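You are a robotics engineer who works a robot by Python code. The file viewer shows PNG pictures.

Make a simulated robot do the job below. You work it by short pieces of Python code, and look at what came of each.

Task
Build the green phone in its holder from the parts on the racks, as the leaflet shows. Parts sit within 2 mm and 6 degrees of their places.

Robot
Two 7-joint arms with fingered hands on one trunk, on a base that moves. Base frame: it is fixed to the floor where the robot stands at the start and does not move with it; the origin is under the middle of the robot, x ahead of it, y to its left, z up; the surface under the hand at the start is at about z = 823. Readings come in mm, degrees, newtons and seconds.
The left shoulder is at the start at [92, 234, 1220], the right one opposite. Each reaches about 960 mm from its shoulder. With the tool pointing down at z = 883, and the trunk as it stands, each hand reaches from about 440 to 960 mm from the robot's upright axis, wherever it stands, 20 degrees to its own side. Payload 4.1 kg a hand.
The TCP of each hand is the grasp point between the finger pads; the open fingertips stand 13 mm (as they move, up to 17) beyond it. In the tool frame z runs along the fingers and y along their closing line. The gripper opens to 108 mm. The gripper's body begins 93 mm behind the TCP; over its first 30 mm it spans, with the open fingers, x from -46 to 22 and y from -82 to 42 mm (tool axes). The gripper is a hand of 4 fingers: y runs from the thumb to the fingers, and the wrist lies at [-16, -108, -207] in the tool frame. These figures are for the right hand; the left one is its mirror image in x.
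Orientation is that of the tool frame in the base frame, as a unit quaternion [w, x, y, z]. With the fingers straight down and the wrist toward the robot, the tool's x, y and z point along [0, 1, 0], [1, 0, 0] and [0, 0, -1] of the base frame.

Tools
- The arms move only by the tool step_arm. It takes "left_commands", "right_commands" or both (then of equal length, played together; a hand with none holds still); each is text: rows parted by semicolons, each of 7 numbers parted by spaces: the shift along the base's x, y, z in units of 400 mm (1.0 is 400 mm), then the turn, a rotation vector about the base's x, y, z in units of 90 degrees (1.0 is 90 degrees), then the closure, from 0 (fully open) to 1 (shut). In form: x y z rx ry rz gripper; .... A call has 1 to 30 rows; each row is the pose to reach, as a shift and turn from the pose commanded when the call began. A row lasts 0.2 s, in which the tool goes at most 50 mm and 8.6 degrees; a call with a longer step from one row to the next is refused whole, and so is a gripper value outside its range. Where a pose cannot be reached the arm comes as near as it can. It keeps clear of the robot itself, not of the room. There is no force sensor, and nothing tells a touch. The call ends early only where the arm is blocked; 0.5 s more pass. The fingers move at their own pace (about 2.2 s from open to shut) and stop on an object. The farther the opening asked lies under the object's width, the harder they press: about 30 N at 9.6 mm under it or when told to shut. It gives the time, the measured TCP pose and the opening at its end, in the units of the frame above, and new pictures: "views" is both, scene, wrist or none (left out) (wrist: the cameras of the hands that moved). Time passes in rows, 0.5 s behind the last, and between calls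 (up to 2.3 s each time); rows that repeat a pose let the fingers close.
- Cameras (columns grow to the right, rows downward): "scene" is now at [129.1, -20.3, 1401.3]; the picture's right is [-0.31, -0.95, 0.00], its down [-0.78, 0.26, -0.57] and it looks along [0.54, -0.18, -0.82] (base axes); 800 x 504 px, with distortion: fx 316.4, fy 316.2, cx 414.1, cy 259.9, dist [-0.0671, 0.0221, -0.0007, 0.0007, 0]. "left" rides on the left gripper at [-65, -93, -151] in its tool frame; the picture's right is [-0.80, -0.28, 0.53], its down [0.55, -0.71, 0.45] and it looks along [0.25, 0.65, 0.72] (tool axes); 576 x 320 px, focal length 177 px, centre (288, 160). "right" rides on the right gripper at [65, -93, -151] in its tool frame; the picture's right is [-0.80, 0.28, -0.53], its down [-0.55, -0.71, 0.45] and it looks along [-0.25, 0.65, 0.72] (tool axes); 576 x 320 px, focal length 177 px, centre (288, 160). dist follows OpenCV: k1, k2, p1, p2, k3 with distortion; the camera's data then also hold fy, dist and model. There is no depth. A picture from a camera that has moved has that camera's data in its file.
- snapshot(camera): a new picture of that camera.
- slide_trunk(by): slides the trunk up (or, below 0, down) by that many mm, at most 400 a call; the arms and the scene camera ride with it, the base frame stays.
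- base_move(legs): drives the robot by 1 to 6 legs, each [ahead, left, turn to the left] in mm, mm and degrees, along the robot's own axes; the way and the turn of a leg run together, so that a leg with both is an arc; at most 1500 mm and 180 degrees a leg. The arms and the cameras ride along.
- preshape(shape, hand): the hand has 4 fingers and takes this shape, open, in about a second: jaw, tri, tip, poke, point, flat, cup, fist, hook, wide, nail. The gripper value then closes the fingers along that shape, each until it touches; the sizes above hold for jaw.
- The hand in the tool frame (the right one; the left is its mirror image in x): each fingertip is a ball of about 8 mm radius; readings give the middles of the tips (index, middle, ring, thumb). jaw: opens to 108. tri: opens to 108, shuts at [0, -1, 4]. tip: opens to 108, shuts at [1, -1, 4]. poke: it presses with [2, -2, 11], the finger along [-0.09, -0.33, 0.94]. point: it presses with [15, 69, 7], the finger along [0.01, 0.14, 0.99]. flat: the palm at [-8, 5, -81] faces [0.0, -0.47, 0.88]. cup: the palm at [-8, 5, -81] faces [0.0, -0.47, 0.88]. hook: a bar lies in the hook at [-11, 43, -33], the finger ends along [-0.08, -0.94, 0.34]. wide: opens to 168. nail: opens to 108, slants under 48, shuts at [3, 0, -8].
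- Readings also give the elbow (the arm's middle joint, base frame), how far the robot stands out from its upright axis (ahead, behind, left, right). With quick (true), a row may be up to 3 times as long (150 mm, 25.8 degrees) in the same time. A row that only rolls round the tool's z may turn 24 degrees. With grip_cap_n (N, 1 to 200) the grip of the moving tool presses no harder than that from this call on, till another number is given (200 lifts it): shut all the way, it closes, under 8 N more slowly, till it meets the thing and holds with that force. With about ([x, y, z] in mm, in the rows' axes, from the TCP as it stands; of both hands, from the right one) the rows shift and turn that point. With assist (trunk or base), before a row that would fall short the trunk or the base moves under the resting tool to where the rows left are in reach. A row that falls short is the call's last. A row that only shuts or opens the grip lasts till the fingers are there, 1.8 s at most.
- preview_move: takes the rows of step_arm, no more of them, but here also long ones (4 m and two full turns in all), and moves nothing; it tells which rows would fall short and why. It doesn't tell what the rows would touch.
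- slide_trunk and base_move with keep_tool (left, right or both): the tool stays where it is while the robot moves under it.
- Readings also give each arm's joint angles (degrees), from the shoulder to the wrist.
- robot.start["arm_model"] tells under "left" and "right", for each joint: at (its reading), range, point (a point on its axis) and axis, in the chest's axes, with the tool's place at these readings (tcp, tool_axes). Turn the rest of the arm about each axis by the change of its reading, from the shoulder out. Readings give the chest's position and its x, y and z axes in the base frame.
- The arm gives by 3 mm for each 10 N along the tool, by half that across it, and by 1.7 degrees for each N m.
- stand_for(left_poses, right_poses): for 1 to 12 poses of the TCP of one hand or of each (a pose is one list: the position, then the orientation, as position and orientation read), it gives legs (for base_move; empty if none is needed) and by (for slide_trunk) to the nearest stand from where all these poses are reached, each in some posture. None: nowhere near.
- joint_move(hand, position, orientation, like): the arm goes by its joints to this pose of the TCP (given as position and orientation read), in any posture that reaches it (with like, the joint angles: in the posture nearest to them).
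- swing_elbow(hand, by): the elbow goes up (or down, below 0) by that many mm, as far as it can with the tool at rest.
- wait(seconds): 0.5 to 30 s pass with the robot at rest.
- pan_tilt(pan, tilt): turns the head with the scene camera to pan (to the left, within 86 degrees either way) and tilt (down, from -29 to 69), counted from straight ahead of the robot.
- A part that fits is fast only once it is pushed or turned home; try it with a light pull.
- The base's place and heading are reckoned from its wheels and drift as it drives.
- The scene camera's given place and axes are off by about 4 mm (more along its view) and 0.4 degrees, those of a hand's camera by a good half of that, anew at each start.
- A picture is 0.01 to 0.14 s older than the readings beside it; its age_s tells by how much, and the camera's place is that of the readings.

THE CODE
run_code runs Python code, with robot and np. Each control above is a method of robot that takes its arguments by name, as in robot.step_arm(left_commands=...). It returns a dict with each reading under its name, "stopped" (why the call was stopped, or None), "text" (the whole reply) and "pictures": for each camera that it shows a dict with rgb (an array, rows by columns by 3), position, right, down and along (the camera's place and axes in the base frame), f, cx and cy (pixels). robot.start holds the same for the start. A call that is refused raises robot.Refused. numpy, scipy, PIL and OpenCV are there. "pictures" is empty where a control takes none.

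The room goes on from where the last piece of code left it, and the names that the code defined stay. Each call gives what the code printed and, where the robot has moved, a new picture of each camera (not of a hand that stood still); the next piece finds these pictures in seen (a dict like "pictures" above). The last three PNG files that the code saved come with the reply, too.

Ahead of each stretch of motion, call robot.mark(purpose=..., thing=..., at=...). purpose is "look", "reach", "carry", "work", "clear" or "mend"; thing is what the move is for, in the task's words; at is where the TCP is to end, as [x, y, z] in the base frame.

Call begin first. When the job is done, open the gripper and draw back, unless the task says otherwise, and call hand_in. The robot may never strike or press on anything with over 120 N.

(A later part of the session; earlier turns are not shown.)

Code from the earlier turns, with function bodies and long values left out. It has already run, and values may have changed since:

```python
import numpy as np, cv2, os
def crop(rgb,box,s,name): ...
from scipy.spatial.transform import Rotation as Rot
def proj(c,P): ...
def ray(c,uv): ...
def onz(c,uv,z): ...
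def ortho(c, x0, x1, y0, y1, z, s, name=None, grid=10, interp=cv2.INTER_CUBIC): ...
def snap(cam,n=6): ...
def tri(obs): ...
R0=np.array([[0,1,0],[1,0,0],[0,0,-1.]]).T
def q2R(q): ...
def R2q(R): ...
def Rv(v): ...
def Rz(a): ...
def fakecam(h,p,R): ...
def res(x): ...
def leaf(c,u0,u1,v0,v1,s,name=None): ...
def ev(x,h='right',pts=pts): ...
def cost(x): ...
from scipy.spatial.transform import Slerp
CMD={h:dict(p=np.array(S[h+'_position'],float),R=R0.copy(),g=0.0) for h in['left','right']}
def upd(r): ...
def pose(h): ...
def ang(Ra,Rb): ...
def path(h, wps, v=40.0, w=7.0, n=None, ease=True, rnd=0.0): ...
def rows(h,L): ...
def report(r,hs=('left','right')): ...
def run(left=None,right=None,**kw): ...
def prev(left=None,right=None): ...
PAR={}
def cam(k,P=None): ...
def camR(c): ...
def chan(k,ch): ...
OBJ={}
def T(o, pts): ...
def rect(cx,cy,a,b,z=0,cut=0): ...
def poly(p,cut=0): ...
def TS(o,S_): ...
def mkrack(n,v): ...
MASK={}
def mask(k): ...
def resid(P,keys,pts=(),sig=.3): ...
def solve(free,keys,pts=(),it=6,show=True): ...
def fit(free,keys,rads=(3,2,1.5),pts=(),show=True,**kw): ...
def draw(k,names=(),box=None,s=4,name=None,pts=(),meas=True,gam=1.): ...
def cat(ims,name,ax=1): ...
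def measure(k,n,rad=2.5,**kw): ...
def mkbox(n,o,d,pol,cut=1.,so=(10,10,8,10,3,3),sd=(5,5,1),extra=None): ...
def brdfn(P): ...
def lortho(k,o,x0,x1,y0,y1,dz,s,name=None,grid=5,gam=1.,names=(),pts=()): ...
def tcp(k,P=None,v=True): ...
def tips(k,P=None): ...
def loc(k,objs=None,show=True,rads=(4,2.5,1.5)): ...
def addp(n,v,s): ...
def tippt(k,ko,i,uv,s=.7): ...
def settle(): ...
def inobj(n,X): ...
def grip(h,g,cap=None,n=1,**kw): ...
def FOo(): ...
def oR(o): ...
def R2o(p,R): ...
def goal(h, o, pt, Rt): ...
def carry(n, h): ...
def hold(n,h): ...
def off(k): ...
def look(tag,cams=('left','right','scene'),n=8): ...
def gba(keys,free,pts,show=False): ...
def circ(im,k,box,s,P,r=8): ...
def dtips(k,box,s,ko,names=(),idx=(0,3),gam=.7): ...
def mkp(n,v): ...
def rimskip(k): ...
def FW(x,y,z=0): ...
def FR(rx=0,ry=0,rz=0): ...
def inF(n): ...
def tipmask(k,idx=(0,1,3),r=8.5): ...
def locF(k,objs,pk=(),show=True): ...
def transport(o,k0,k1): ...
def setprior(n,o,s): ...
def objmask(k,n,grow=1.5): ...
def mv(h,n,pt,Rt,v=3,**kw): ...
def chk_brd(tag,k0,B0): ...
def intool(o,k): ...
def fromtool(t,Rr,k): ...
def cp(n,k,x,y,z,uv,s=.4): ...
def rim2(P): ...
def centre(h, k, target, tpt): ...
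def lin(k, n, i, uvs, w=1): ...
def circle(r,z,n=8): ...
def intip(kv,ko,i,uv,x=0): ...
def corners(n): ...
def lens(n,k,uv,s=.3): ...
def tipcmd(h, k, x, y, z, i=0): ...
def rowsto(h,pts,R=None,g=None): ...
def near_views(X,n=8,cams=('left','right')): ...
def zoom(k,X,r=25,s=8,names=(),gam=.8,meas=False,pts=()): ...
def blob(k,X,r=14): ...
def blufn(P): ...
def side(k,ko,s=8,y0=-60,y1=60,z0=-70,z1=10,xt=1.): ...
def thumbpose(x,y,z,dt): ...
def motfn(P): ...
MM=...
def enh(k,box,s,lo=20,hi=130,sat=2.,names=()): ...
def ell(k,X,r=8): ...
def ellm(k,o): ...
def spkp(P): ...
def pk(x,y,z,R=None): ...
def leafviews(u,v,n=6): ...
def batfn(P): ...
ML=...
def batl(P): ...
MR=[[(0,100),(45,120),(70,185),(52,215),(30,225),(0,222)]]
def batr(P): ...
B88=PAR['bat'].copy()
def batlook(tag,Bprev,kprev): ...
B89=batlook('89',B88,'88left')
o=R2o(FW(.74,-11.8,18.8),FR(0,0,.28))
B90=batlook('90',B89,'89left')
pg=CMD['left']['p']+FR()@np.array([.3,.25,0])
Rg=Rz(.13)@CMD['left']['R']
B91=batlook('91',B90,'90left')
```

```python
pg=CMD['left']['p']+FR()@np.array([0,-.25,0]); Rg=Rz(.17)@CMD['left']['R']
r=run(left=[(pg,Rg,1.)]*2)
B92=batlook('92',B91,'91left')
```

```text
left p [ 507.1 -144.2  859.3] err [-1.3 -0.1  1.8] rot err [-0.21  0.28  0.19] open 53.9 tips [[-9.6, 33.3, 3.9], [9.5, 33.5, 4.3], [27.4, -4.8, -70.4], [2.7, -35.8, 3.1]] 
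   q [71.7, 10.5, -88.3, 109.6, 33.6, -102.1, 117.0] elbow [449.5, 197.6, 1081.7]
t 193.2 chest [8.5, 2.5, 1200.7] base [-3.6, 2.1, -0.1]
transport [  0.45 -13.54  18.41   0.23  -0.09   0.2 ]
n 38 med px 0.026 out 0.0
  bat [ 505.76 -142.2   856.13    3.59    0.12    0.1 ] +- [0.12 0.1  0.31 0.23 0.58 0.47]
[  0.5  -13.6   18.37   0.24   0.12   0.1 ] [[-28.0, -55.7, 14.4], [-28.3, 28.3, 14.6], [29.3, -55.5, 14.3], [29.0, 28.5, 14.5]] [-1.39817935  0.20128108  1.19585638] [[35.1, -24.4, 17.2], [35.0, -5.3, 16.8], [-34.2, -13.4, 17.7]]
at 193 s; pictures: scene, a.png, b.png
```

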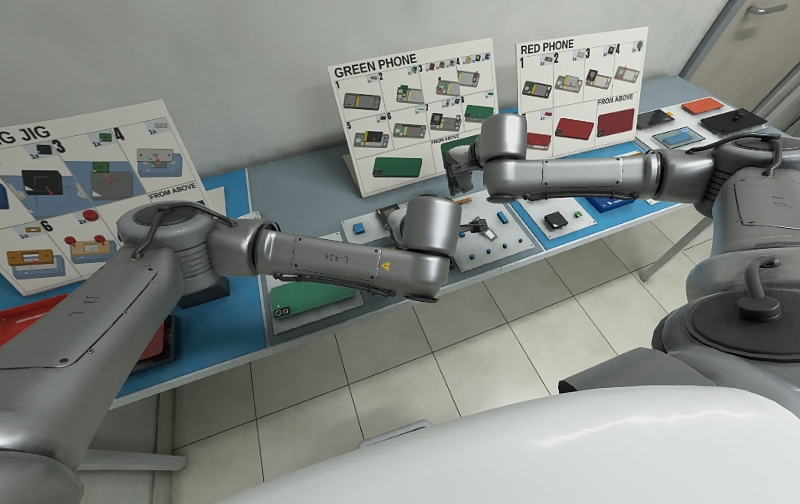

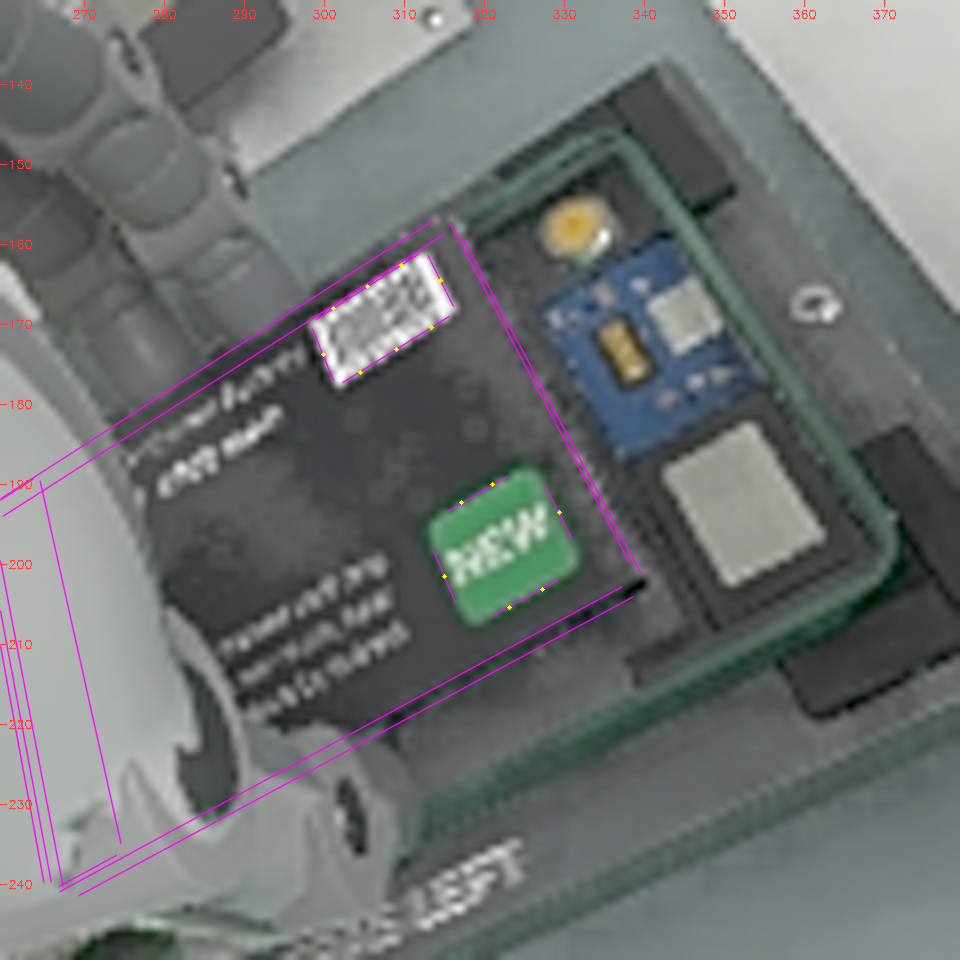

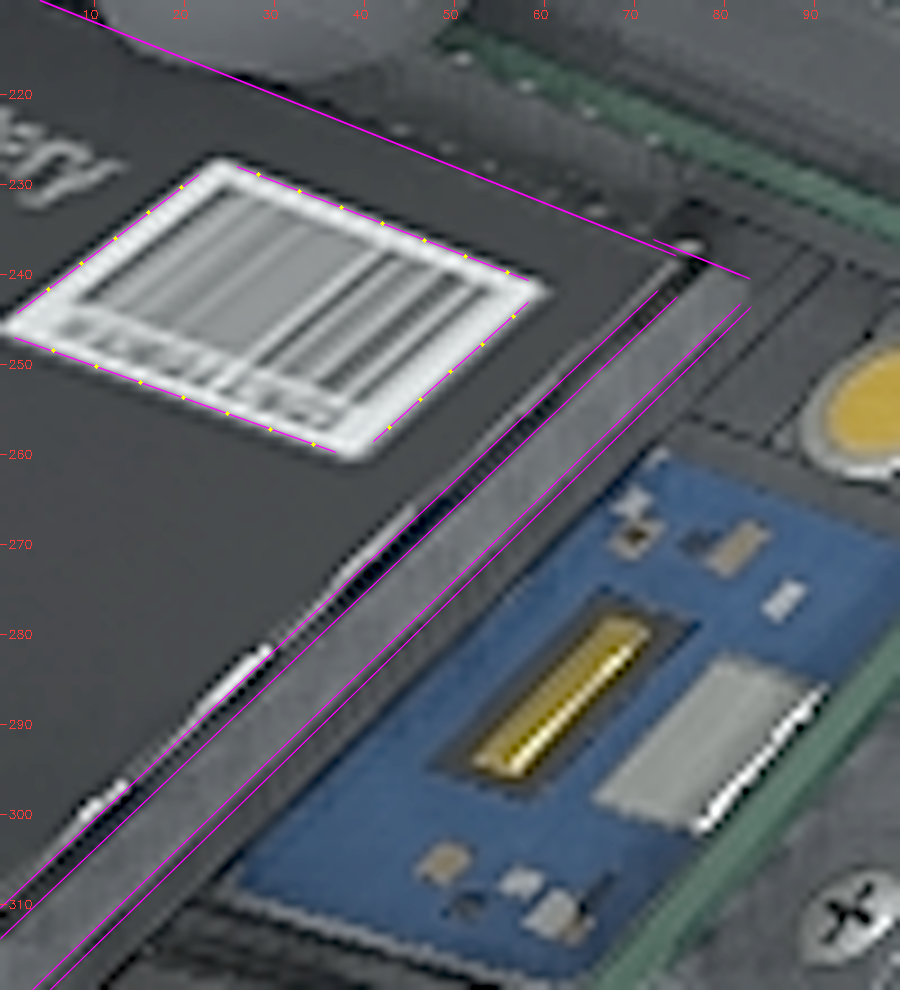

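```python
pg=CMD['left']['p']+FR()@np.array([-.05,.12,-.3]); Rg=Rz(-.08)@CMD['left']['R']
robot.mark(purpose='clear',thing='battery',at=[round(float(x),1) for x in pg])
r=run(left=[(pg,Rg,1.),(pg,Rg,1.),(pg,Rg,1-62/108)])
def batlook2(tag,ML_=ML):
    look(tag,('left','right')); kl,kr=tag+'left',tag+'right'
    PAR['bat']=R2o(FW(.26,-13.13,4.5),FR())
    MASK[kl]=ML_+objmask(kl,'bat',3); locF(kl,['rC','rB','top','rim2','brk','flex','spkp','blu'],[],show=False)
    MASK[kr]=MASK['81right']+MR+objmask(kr,'bat',4); locF(kr,['rC','rB','top','rim2','flex','blu'],[],show=False)
    MASK[kl]=ML_; MASK[kr]=MASK['81right']+MR
    setprior('bat',PAR['bat'],[1.5,1.5,1.5,1,2,2])
    fit(['bat'],[(kl,'batl'),(kr,'batr')],rads=(4,2,1.2),chunk=5,thr=3); print(inF('bat'),corners('bat').tolist(),off(kl),inobj('frm',tips(kl)[[0,1,3]]).round(1).tolist())
    print('label top',inobj('frm',T(PAR['bat'],[*PAR['baty'][:2],0])).round(2))
    draw(kl,['bat','batl'],(260,130,380,250),8,'a.png',gam=.6); draw(kr,['bat','batr','pbat'],(0,210,100,320),9,'b.png',gam=.6)
    return PAR['bat'].copy()
B93=batlook2('93')
```

```text
left p [ 507. -144.  859.] err [-1.3  0.   1.8] rot err [-0.21  0.28  0.27] open 62.2 tips [[-9.2, 38.2, 4.0], [8.7, 39.2, 4.0], [26.8, -7.4, -61.4], [4.1, -38.6, 3.2]] 
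   q [71.6, 10.5, -88.3, 109.6, 33.5, -102.1, 117.0] elbow [450.2, 196.2, 1079.1]
t 195.1 chest [8.4, 2.5, 1200.7] base [-3.6, 2.1, -0.1]
n 36 med px 0.091 out 0.0
  bat [ 504.46 -140.77  844.36    4.41    2.25    0.23] +- [0.13 0.12 0.46 0.27 0.88 0.57]
[ -0.71 -12.09   6.6    1.06   2.25   0.23] [[-28.6, -54.4, 1.2], [-30.2, 29.5, 4.4], [28.7, -53.3, 0.9], [27.2, 30.5, 4.2]] [-1.79316487  0.211964    0.81579743] [[39.6, -23.7, 16.6], [40.2, -5.8, 16.5], [-37.5, -11.9, 16.8]]
label top [[ 19.31 -39.53   5.43]]
at 195 s; pictures: scene, left, a.png, b.png
```

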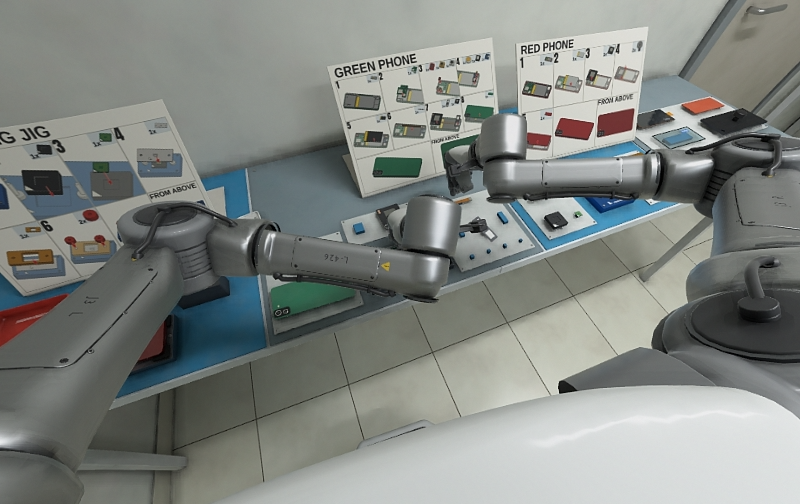

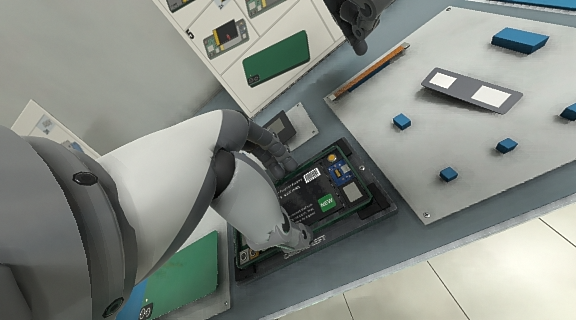

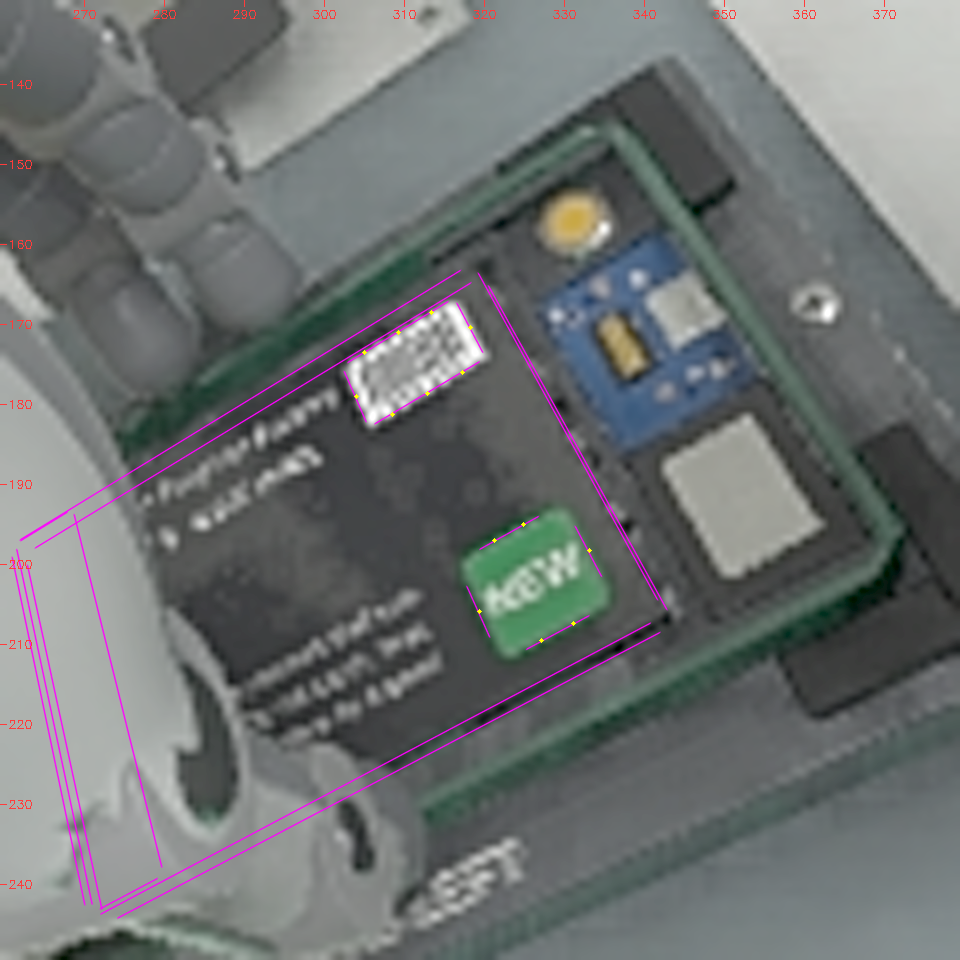

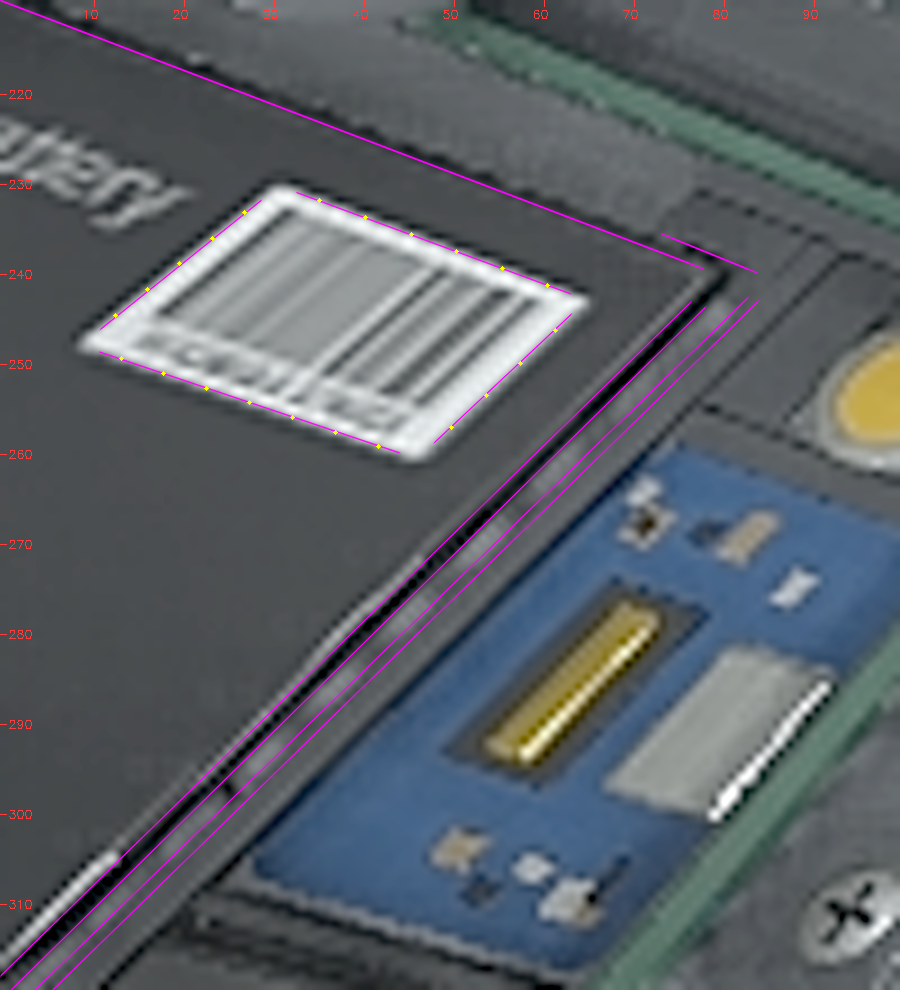

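```python
p0=CMD['left']['p'].copy(); R_=CMD['left']['R']; F_=FR(); g_=1-30/108
robot.mark(purpose='work',thing='battery',at=[round(float(x),1) for x in p0+[0,-2,-7]])
g0=CMD['left']['g']
L=[(p0+F_@np.array(d,float),Rz(a)@R_,g) for d,a,g in [([0,.5,2.5],0,g0+.05),([-.5,1.5,3.5],0,g0+.15),([-.7,2,3.5],0,g_),([-.7,2,3],0,g_),([-.7,2,1],0,g_),([-.7,2,-1.2],0,g_),([-.6,1,-2.2],-.2,g_),([-.4,-.2,-2.4],-.5,g_),([-.2,-1.4,-2.8],-.8,g_)]]
r=run(left=L,grip_cap_n=10)
ML2=[[(0,90),(150,140),(215,108),(250,110),(275,125),(295,150),(303,185),(310,216),(316,235),(315,255),(285,260),(245,258),(215,220),(150,280),(130,320),(0,320)]]
MR=[[(0,100),(45,120),(50,185),(30,225),(10,250),(0,252)]]
B94=batlook2('94',ML2)
```

```text
left p [ 506.4 -148.   857.1] err [-1.8 -2.6  2.7] rot err [-0.11  0.04 -0.15] open 30.6 tips [[-9.5, 23.2, 3.8], [8.9, 22.3, 3.7], [26.6, -8.0, -59.9], [1.2, -24.5, 3.4]] 
   q [71.6, 10.5, -88.6, 109.3, 32.9, -101.2, 116.0] elbow [447.5, 196.5, 1077.8]
t 198.6 chest [8.0, 2.9, 1200.7] base [-3.6, 2.2, -0.1]
n 35 med px 0.055 out 0.0
  bat [ 505.38 -142.13  842.97    3.57    0.56    0.3 ] +- [0.13 0.11 0.45 0.27 0.85 0.56]
[  0.13 -13.5    5.22   0.23   0.56   0.3 ] [[-28.4, -55.6, 1.0], [-28.7, 28.4, 1.9], [28.9, -55.3, 0.7], [28.6, 28.6, 1.5]] [-1.63380647 -0.55378259  2.28941526] [[24.3, -27.0, 15.4], [23.4, -8.6, 15.4], [-23.4, -16.2, 15.3]]
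label top [[ 19.75 -41.25   4.85]]
at 199 s; pictures: scene, left, a.png, b.png
```

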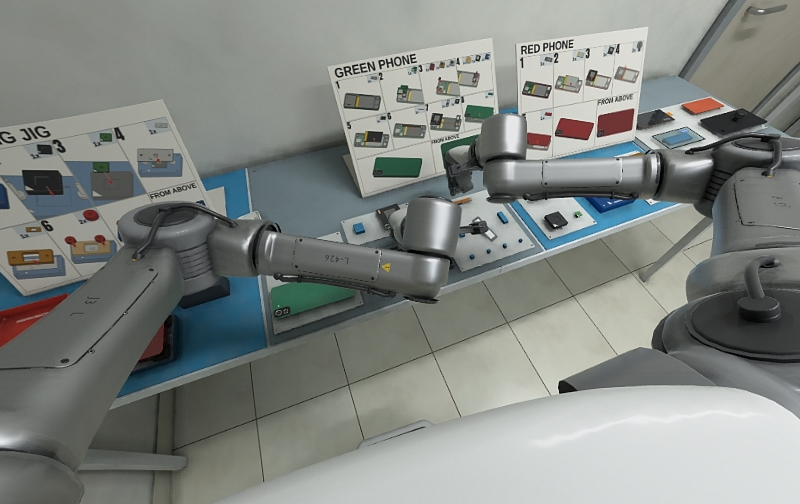

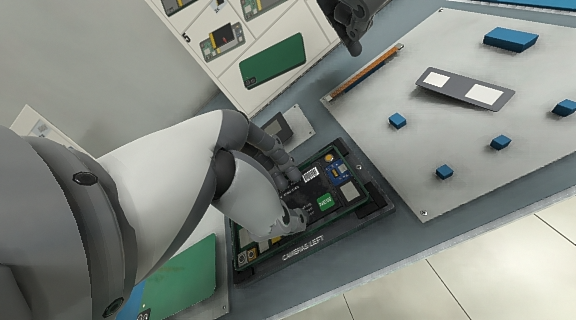

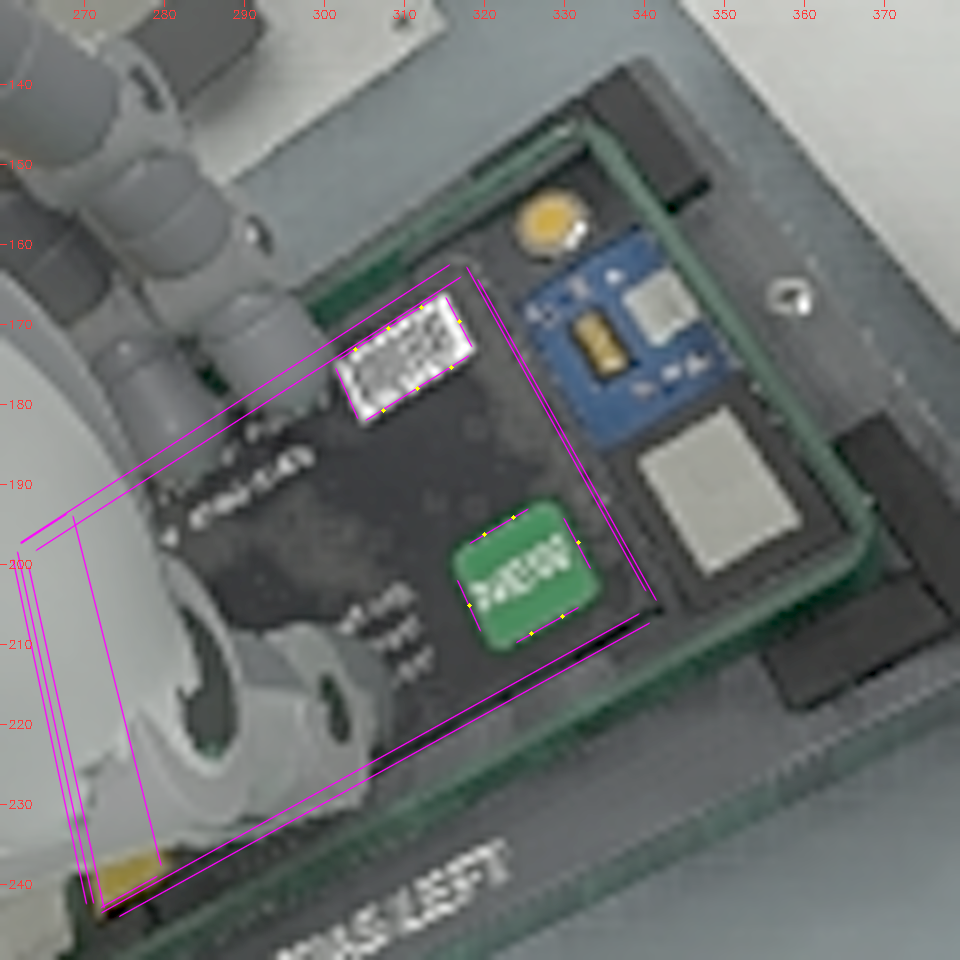

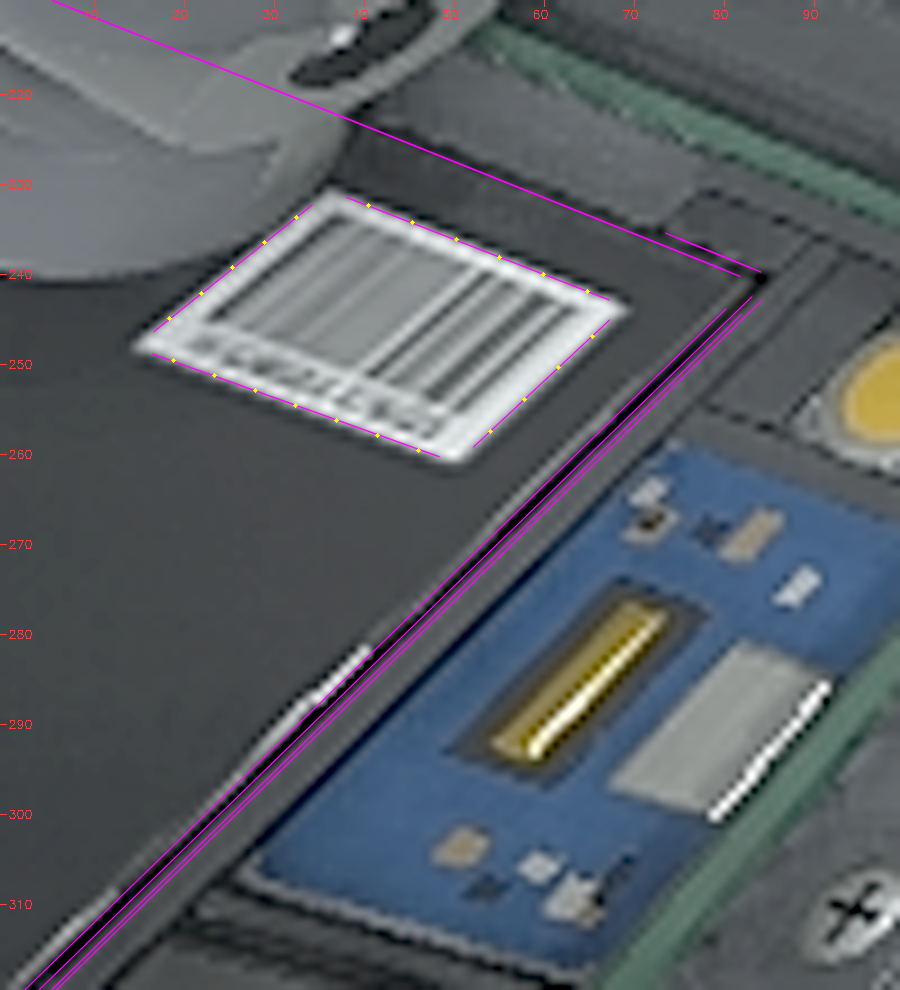

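```python
ims=[]
for tilt,z in((0,4.9),(1.7,6.1)):
    PAR['bat']=R2o(FW(.15,-13.45,z),FR(tilt,0,.15)); PAR['batd'][2]=4.6; ims.append(enh('94left',(258,222,298,256),16,0,120,1.2,['bat']))
ims.append(enh('94left',(258,222,298,256),16,0,120,1.2,[]))
cat(ims,'a.png')
draw('93left',[],(258,222,298,256),16,'b.png',gam=.6);
```

```text
at 199 s; pictures: a.png, b.png
```

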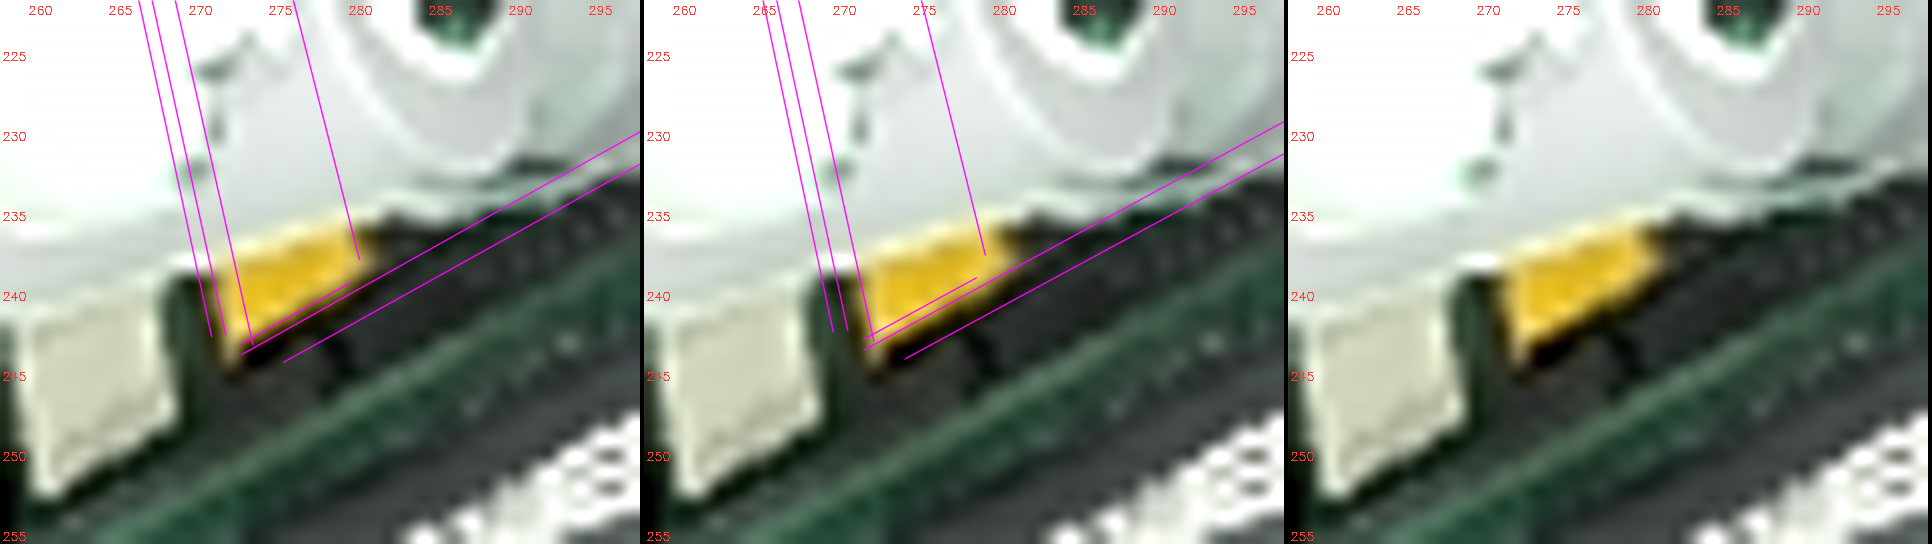

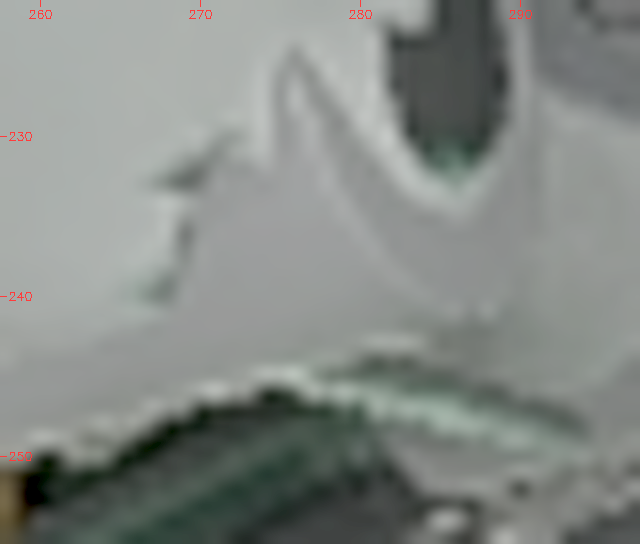

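```python
p0=CMD['left']['p'].copy()
r=run(left=rowsto('left',[p0+F_@np.array(d,float) for d in ([0,.6,-1.8],[0,1,-3.6],[0,1,-5])]))
B95=batlook2('95',ML2)
PAR['bat']=R2o(FW(.15,-13.3,4.9),FR()); enh_=enh('95left',(258,222,298,256),16,0,120,1.2,['bat']); cat([enh_],'c.png');
```

```text
left p [ 506.1 -147.1  856.7] err [-2.1 -2.7  7.3] rot err [-0.27  0.04 -0.23] open 30.6 tips [[-9.5, 23.2, 3.8], [8.9, 22.3, 3.7], [26.6, -8.0, -59.9], [0.5, -22.4, 2.1]] 
   q [71.3, 10.6, -88.6, 109.6, 32.6, -101.1, 116.1] elbow [448.4, 200.0, 1077.6]
t 199.5 chest [8.7, 1.1, 1200.4] base [-3.6, 2.1, -0.1]
n 34 med px 0.052 out 0.0
  bat [ 505.38 -141.87  842.97    3.54    0.56    0.34] +- [0.13 0.11 0.46 0.27 0.88 0.55]
[  0.14 -13.24   5.21   0.2    0.56   0.34] [[-28.4, -55.3, 0.4], [-28.7, 28.7, 1.2], [28.9, -55.1, 0.0], [28.6, 28.9, 0.9]] [-2.67941834 -0.91898238  6.93742253] [[23.3, -26.3, 15.1], [22.4, -7.9, 15.0], [-22.3, -16.2, 16.3]]
label top [[ 19.75 -41.     4.82]]
at 200 s; pictures: scene, a.png, b.png, c.png
```

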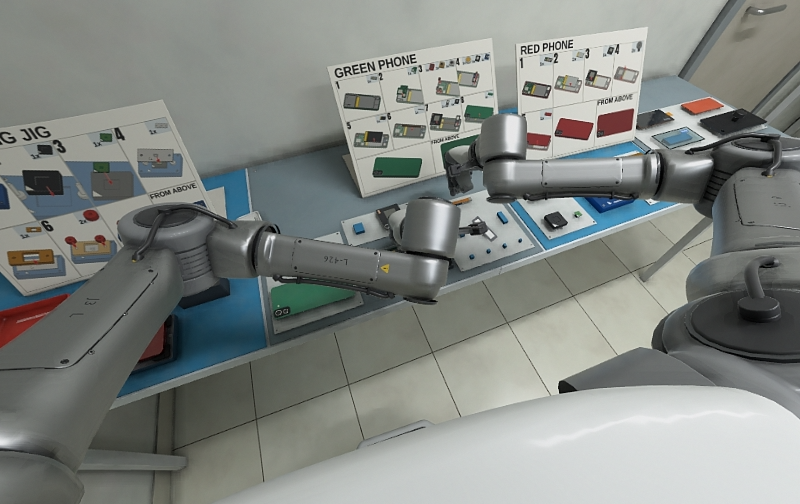

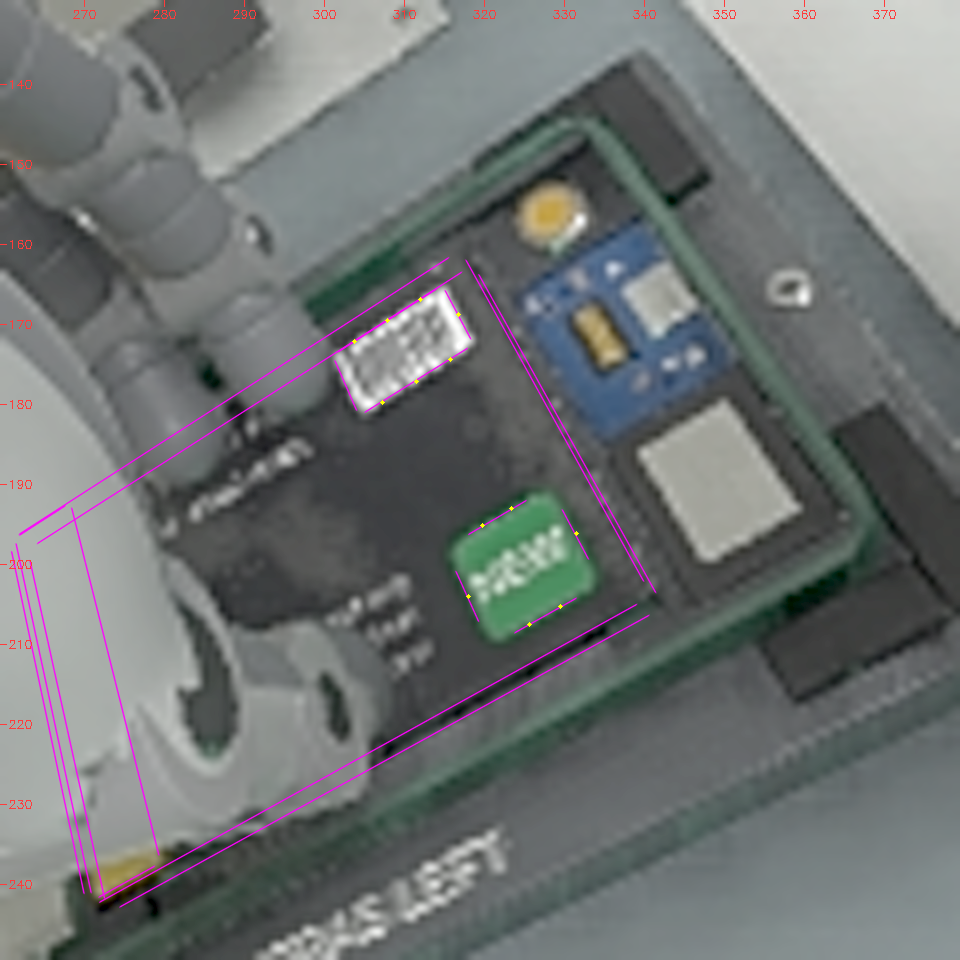

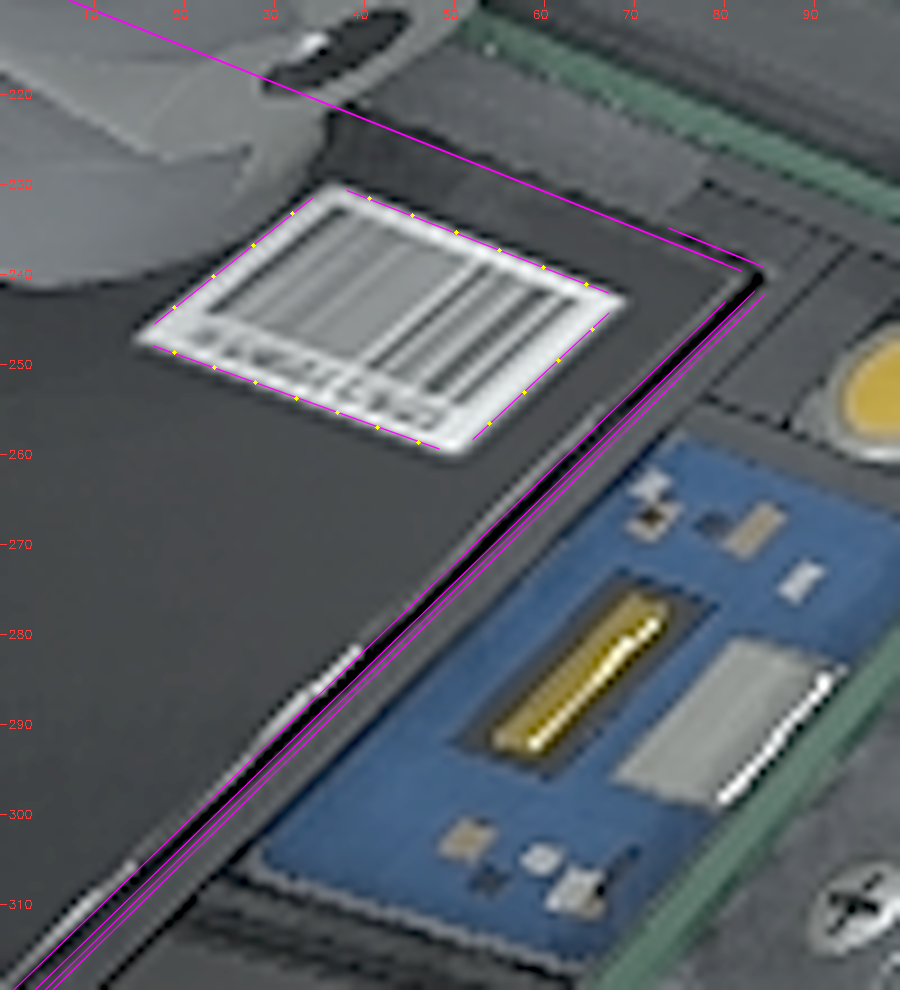

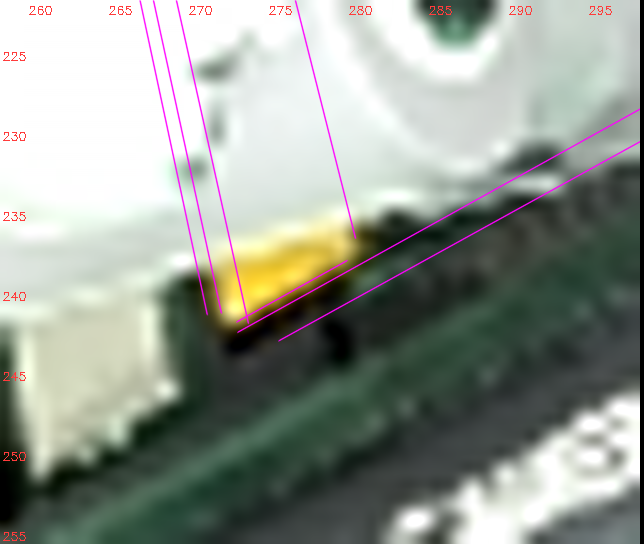

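```python
FLEX0=PAR['flex'].copy()
r=robot.preshape(shape='nail',hand='right') if False else None
Rf=Rz(3.44)@Rv([0,-4,0])@R0
pf=np.r_[FLEX0[:2],833.3]-Rf@np.array([2.5,-.3,-1.0])+[1.5,0,0]; print(pf)
robot.mark(purpose='clear',thing='battery',at=[590,70,880])
p0=CMD['left']['p']
Ll=path('left',[(p0+[0,0,28],None,None,14),([590,70,880],Rz(-12)@R0,1-60/108,40)],w=5,rnd=.8)
r=run(left=Ll)
robot.mark(purpose='reach',thing='flex cable',at=[round(float(x),1) for x in pf])
r=robot.preshape(shape='nail',hand='right'); upd(r); CMD['right']['g']=0
g_=1-16/108; p0=CMD['right']['p']; sl=Slerp([0,1],Rot.from_matrix([CMD['right']['R'],Rf])); p1=pf+[0,0,10]
L=[(p0+(p1-p0)*t,sl(min(1,2*t)).as_matrix(),g) for t,g in [(.02,.12),(.05,.24),(.1,.36),(.17,.48),(.26,.6),(.38,.72),(.52,g_),(.66,g_),(.8,g_),(.9,g_),(.97,g_),(1,g_)]]
r=run(right=L,grip_cap_n=10)
look('96'); MASK['96right']=MM; MASK['96left']=ML
locF('96right',['rC','rB','top','rim2','blu'],[])
print(off('96right'),intool(FLEX0,'96right')[0],inobj('flex',tips('96right')[[0,3]]).round(1))
draw('96right',['flex'],(200,130,360,270),7,'a.png',gam=.7,pts=tips('96right')[[0,3]],meas=False);
```

```text
[ 636.64094488 -289.4353897   832.32336289]
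left p [586.8  68.5 881.4] err [-3.2 -1.5  1.4] rot err [-0.32  0.03  0.07] open 58.1 tips [[-8.9, 37.4, 4.0], [8.9, 37.4, 3.6], [26.6, -8.0, -59.9], [3.7, -38.3, 2.7]] 
   q [68.6, 48.4, -87.7, 124.4, 30.5, -72.9, 91.3] elbow [412.0, 435.1, 1145.1]
t 202.0 chest [9.0, 2.4, 1199.8] base [-3.6, 2.1, -0.1]
right p [ 634.3 -291.   843. ] err [-2.3 -1.6  0.7] rot err [-0.05  0.19  0.04] open 16.6 tips [[1.7, 15.1, -7.5], [-9.5, -3.6, -51.2], [-27.2, -7.8, -59.5], [1.3, -17.2, -8.8]] 
   q [41.5, 67.2, -66.0, 116.9, 24.4, -56.1, 73.9] elbow [274.7, -554.6, 1101.2]
t 205.7 chest [8.8, 2.2, 1201.1] base [-3.6, 2.1, -0.1]
n 227 med px 0.121 out 0.02
  v_96right [-1.31  0.76 -1.21 -0.   -0.07 -0.11] +- [0.13 0.12 0.07 0.04 0.04 0.02]
[-2.1963252  -0.33791146 -0.86719646] [ 2.79265628 -0.23522436  8.04910917] [[ 13.7  -1.1  17. ]
 [-18.6  -1.5  15. ]]
at 206 s; pictures: scene, right, left, a.png
```

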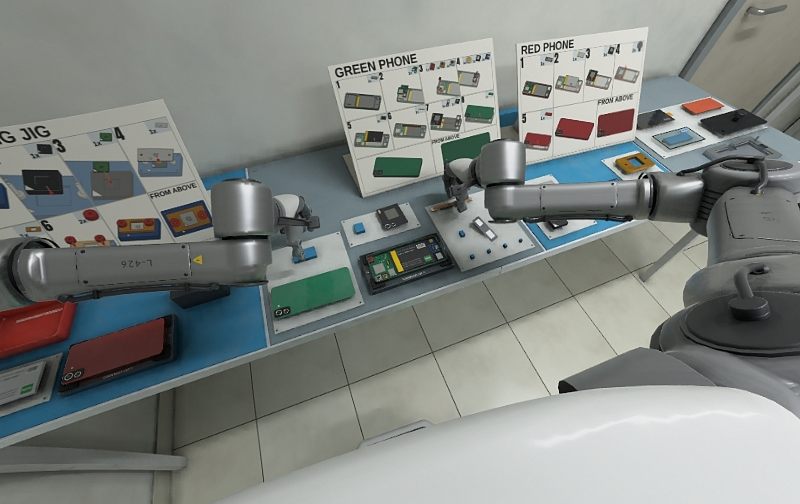

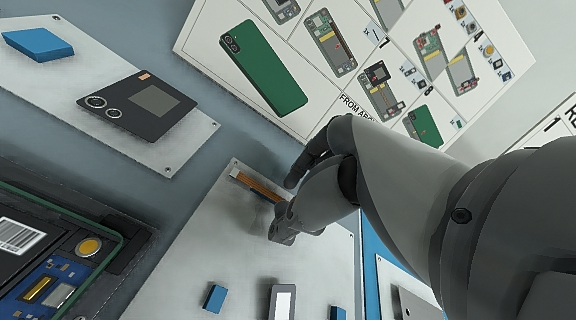

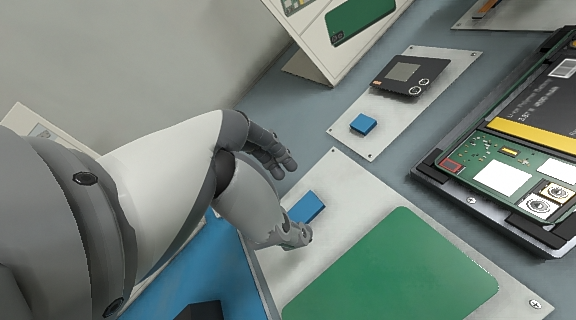

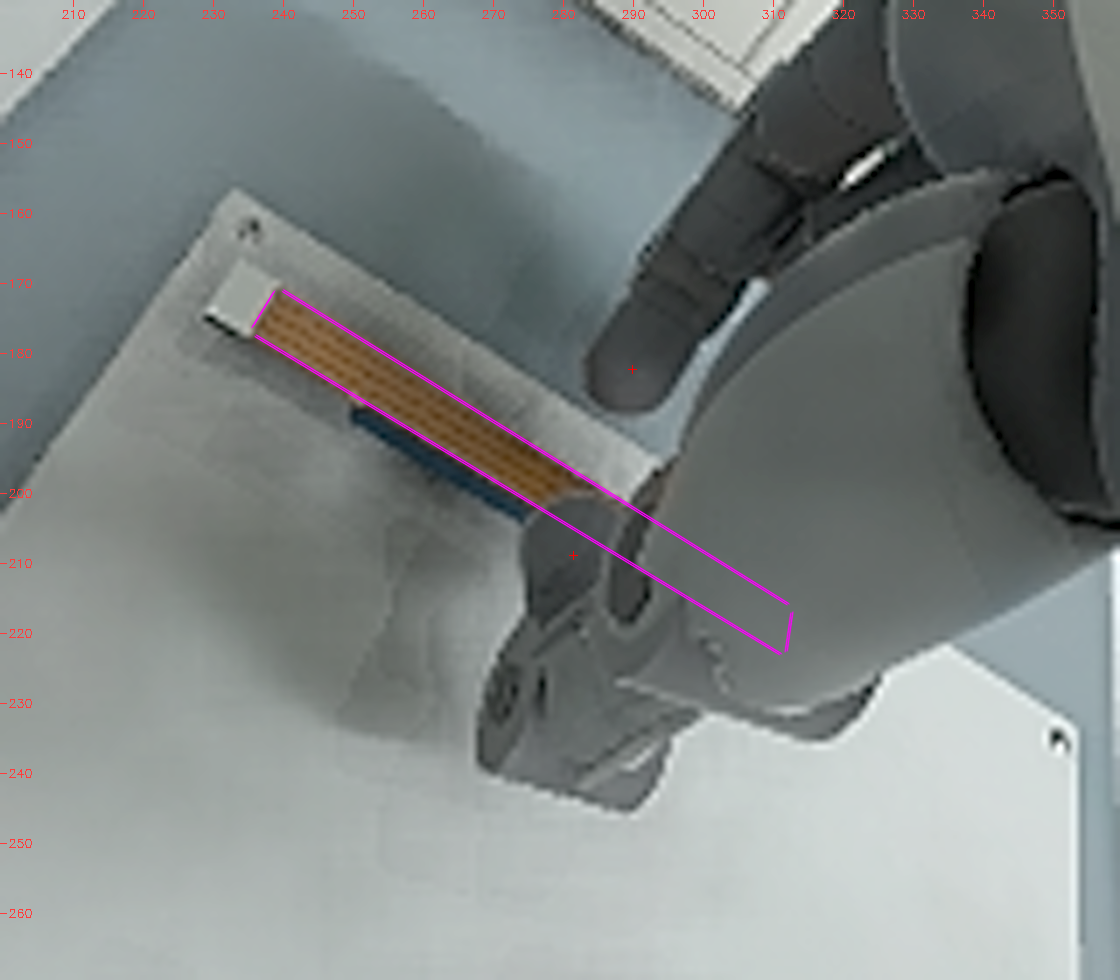

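```python
print(OBJ['flex'][1])
setprior('flex',[*FLEX0[:4],0,0],[2,2,2,1,.1,.1])
ks=['42right','43right','58right','59right','96right','88left','95left','3right','1left','73right']
fit(['flex','flexd'],[(k,'flex') for k in ks],rads=(1.5,1.2),thr=3); FLEX0=PAR['flex'].copy()
print(intool(FLEX0,'96right')[0])
locF('96left',['rA','rB','top','rim2','shl'],[])
setprior('bat',R2o(FW(.15,-13.3,4.9),FR()),[.3,.3,1,.3,1,1]); fit(['bat'],[('96left','bat'),('95left','batl'),('95right','batr')],rads=(1.5,1.2),thr=3); print(inF('bat'))
draw('96left',['bat','rim2'],(420,50,576,250),6,'a.png',gam=.7);
```

```text
[('r', 1), ('r', 1), ('r', 1), ('r', 1), ('r', 1), ('r', 1), ('r', 1), ('r', 1)]
n 232 med px 0.049 out 0.0
  flex [ 634.68 -286.89  833.4     3.49    0.     -0.  ] +- [0.08 0.08 0.13 0.09 0.09 0.1 ]
  flexd [ 8.94 99.09  0.53] +- [0.12 0.17 0.15]
[ 2.86589697 -0.17147207  8.07000098]
n 204 med px 0.146 out 0.0
  v_96left [-0.06  1.29  0.05 -0.22  0.22  0.01] +- [0.19 0.14 0.12 0.03 0.05 0.03]
n 65 med px 0.196 out 0.0
  bat [ 505.77 -141.76  842.26    2.91   -1.45   -0.14] +- [0.05 0.09 0.11 0.1  0.29 0.32]
[  0.54 -13.16   4.5   -0.44  -1.45  -0.14]
at 206 s; pictures: a.png
```

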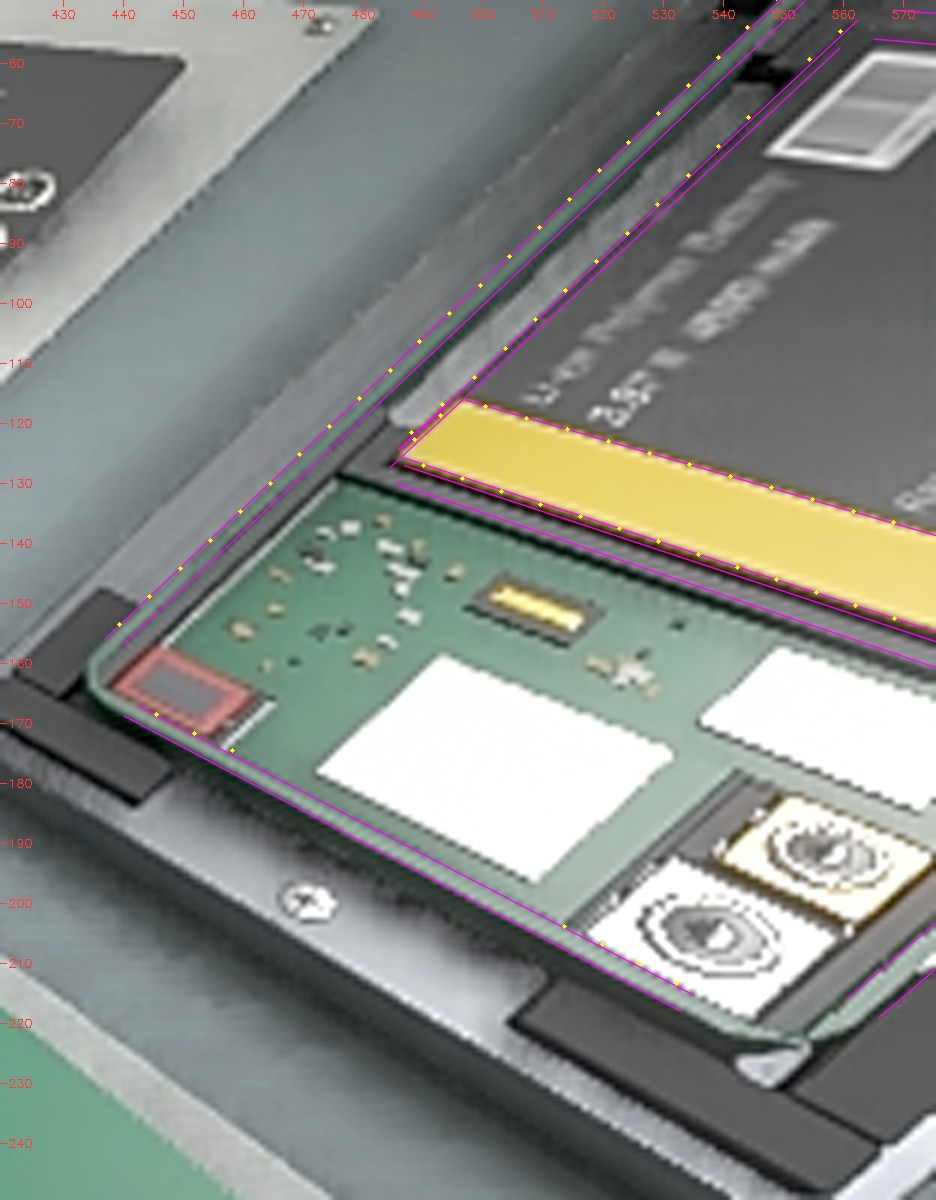

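```python
PAR['bat']=R2o(FW(.2,-13.2,4.7),FR())
pc=centre('right','96right',FLEX0[:3]-[0,0,.25],[2.5,-.4,-1.0]); print(pc-CMD['right']['p'])
r=run(right=rowsto('right',[pc+[0,0,z] for z in (6,3,1,0)]))
look('97',('right',)); MASK['97right']=MM
locF('97right',['rC','rB','top','rim2','blu','flex'],[])
print(off('97right'),intool(FLEX0,'97right')[0],inobj('flex',tips('97right')[[0,3]]).round(1))
draw('97right',['flex'],(220,150,320,240),10,'a.png',gam=.7,pts=tips('97right')[[0,3]],meas=False);
```

```text
[ 0.8564764   0.42084222 -9.27997028]
right p [ 634.9 -290.   833.3] err [-2.6 -1.   0.3] rot err [-0.05  0.19  0.04] open 16.8 tips [[2.3, 15.5, -7.3], [-9.5, -3.6, -51.2], [-26.8, -8.8, -59.1], [1.3, -17.2, -8.8]] 
   q [40.7, 66.4, -66.1, 115.9, 23.4, -55.6, 74.0] elbow [272.7, -554.0, 1093.6]
t 206.8 chest [8.7, 2.2, 1201.1] base [-3.6, 2.1, -0.1]
n 242 med px 0.133 out 0.03
  v_97right [-0.57  0.07  0.02 -0.02 -0.11  0.04] +- [0.13 0.11 0.06 0.03 0.04 0.02]
[-2.84523558 -0.42494721 -0.58661789] [ 2.54830321  0.2492468  -0.92299994] [[ 14.7  -0.3   7.5]
 [-18.   -1.2   6.6]]
at 207 s; pictures: scene, right, a.png
```

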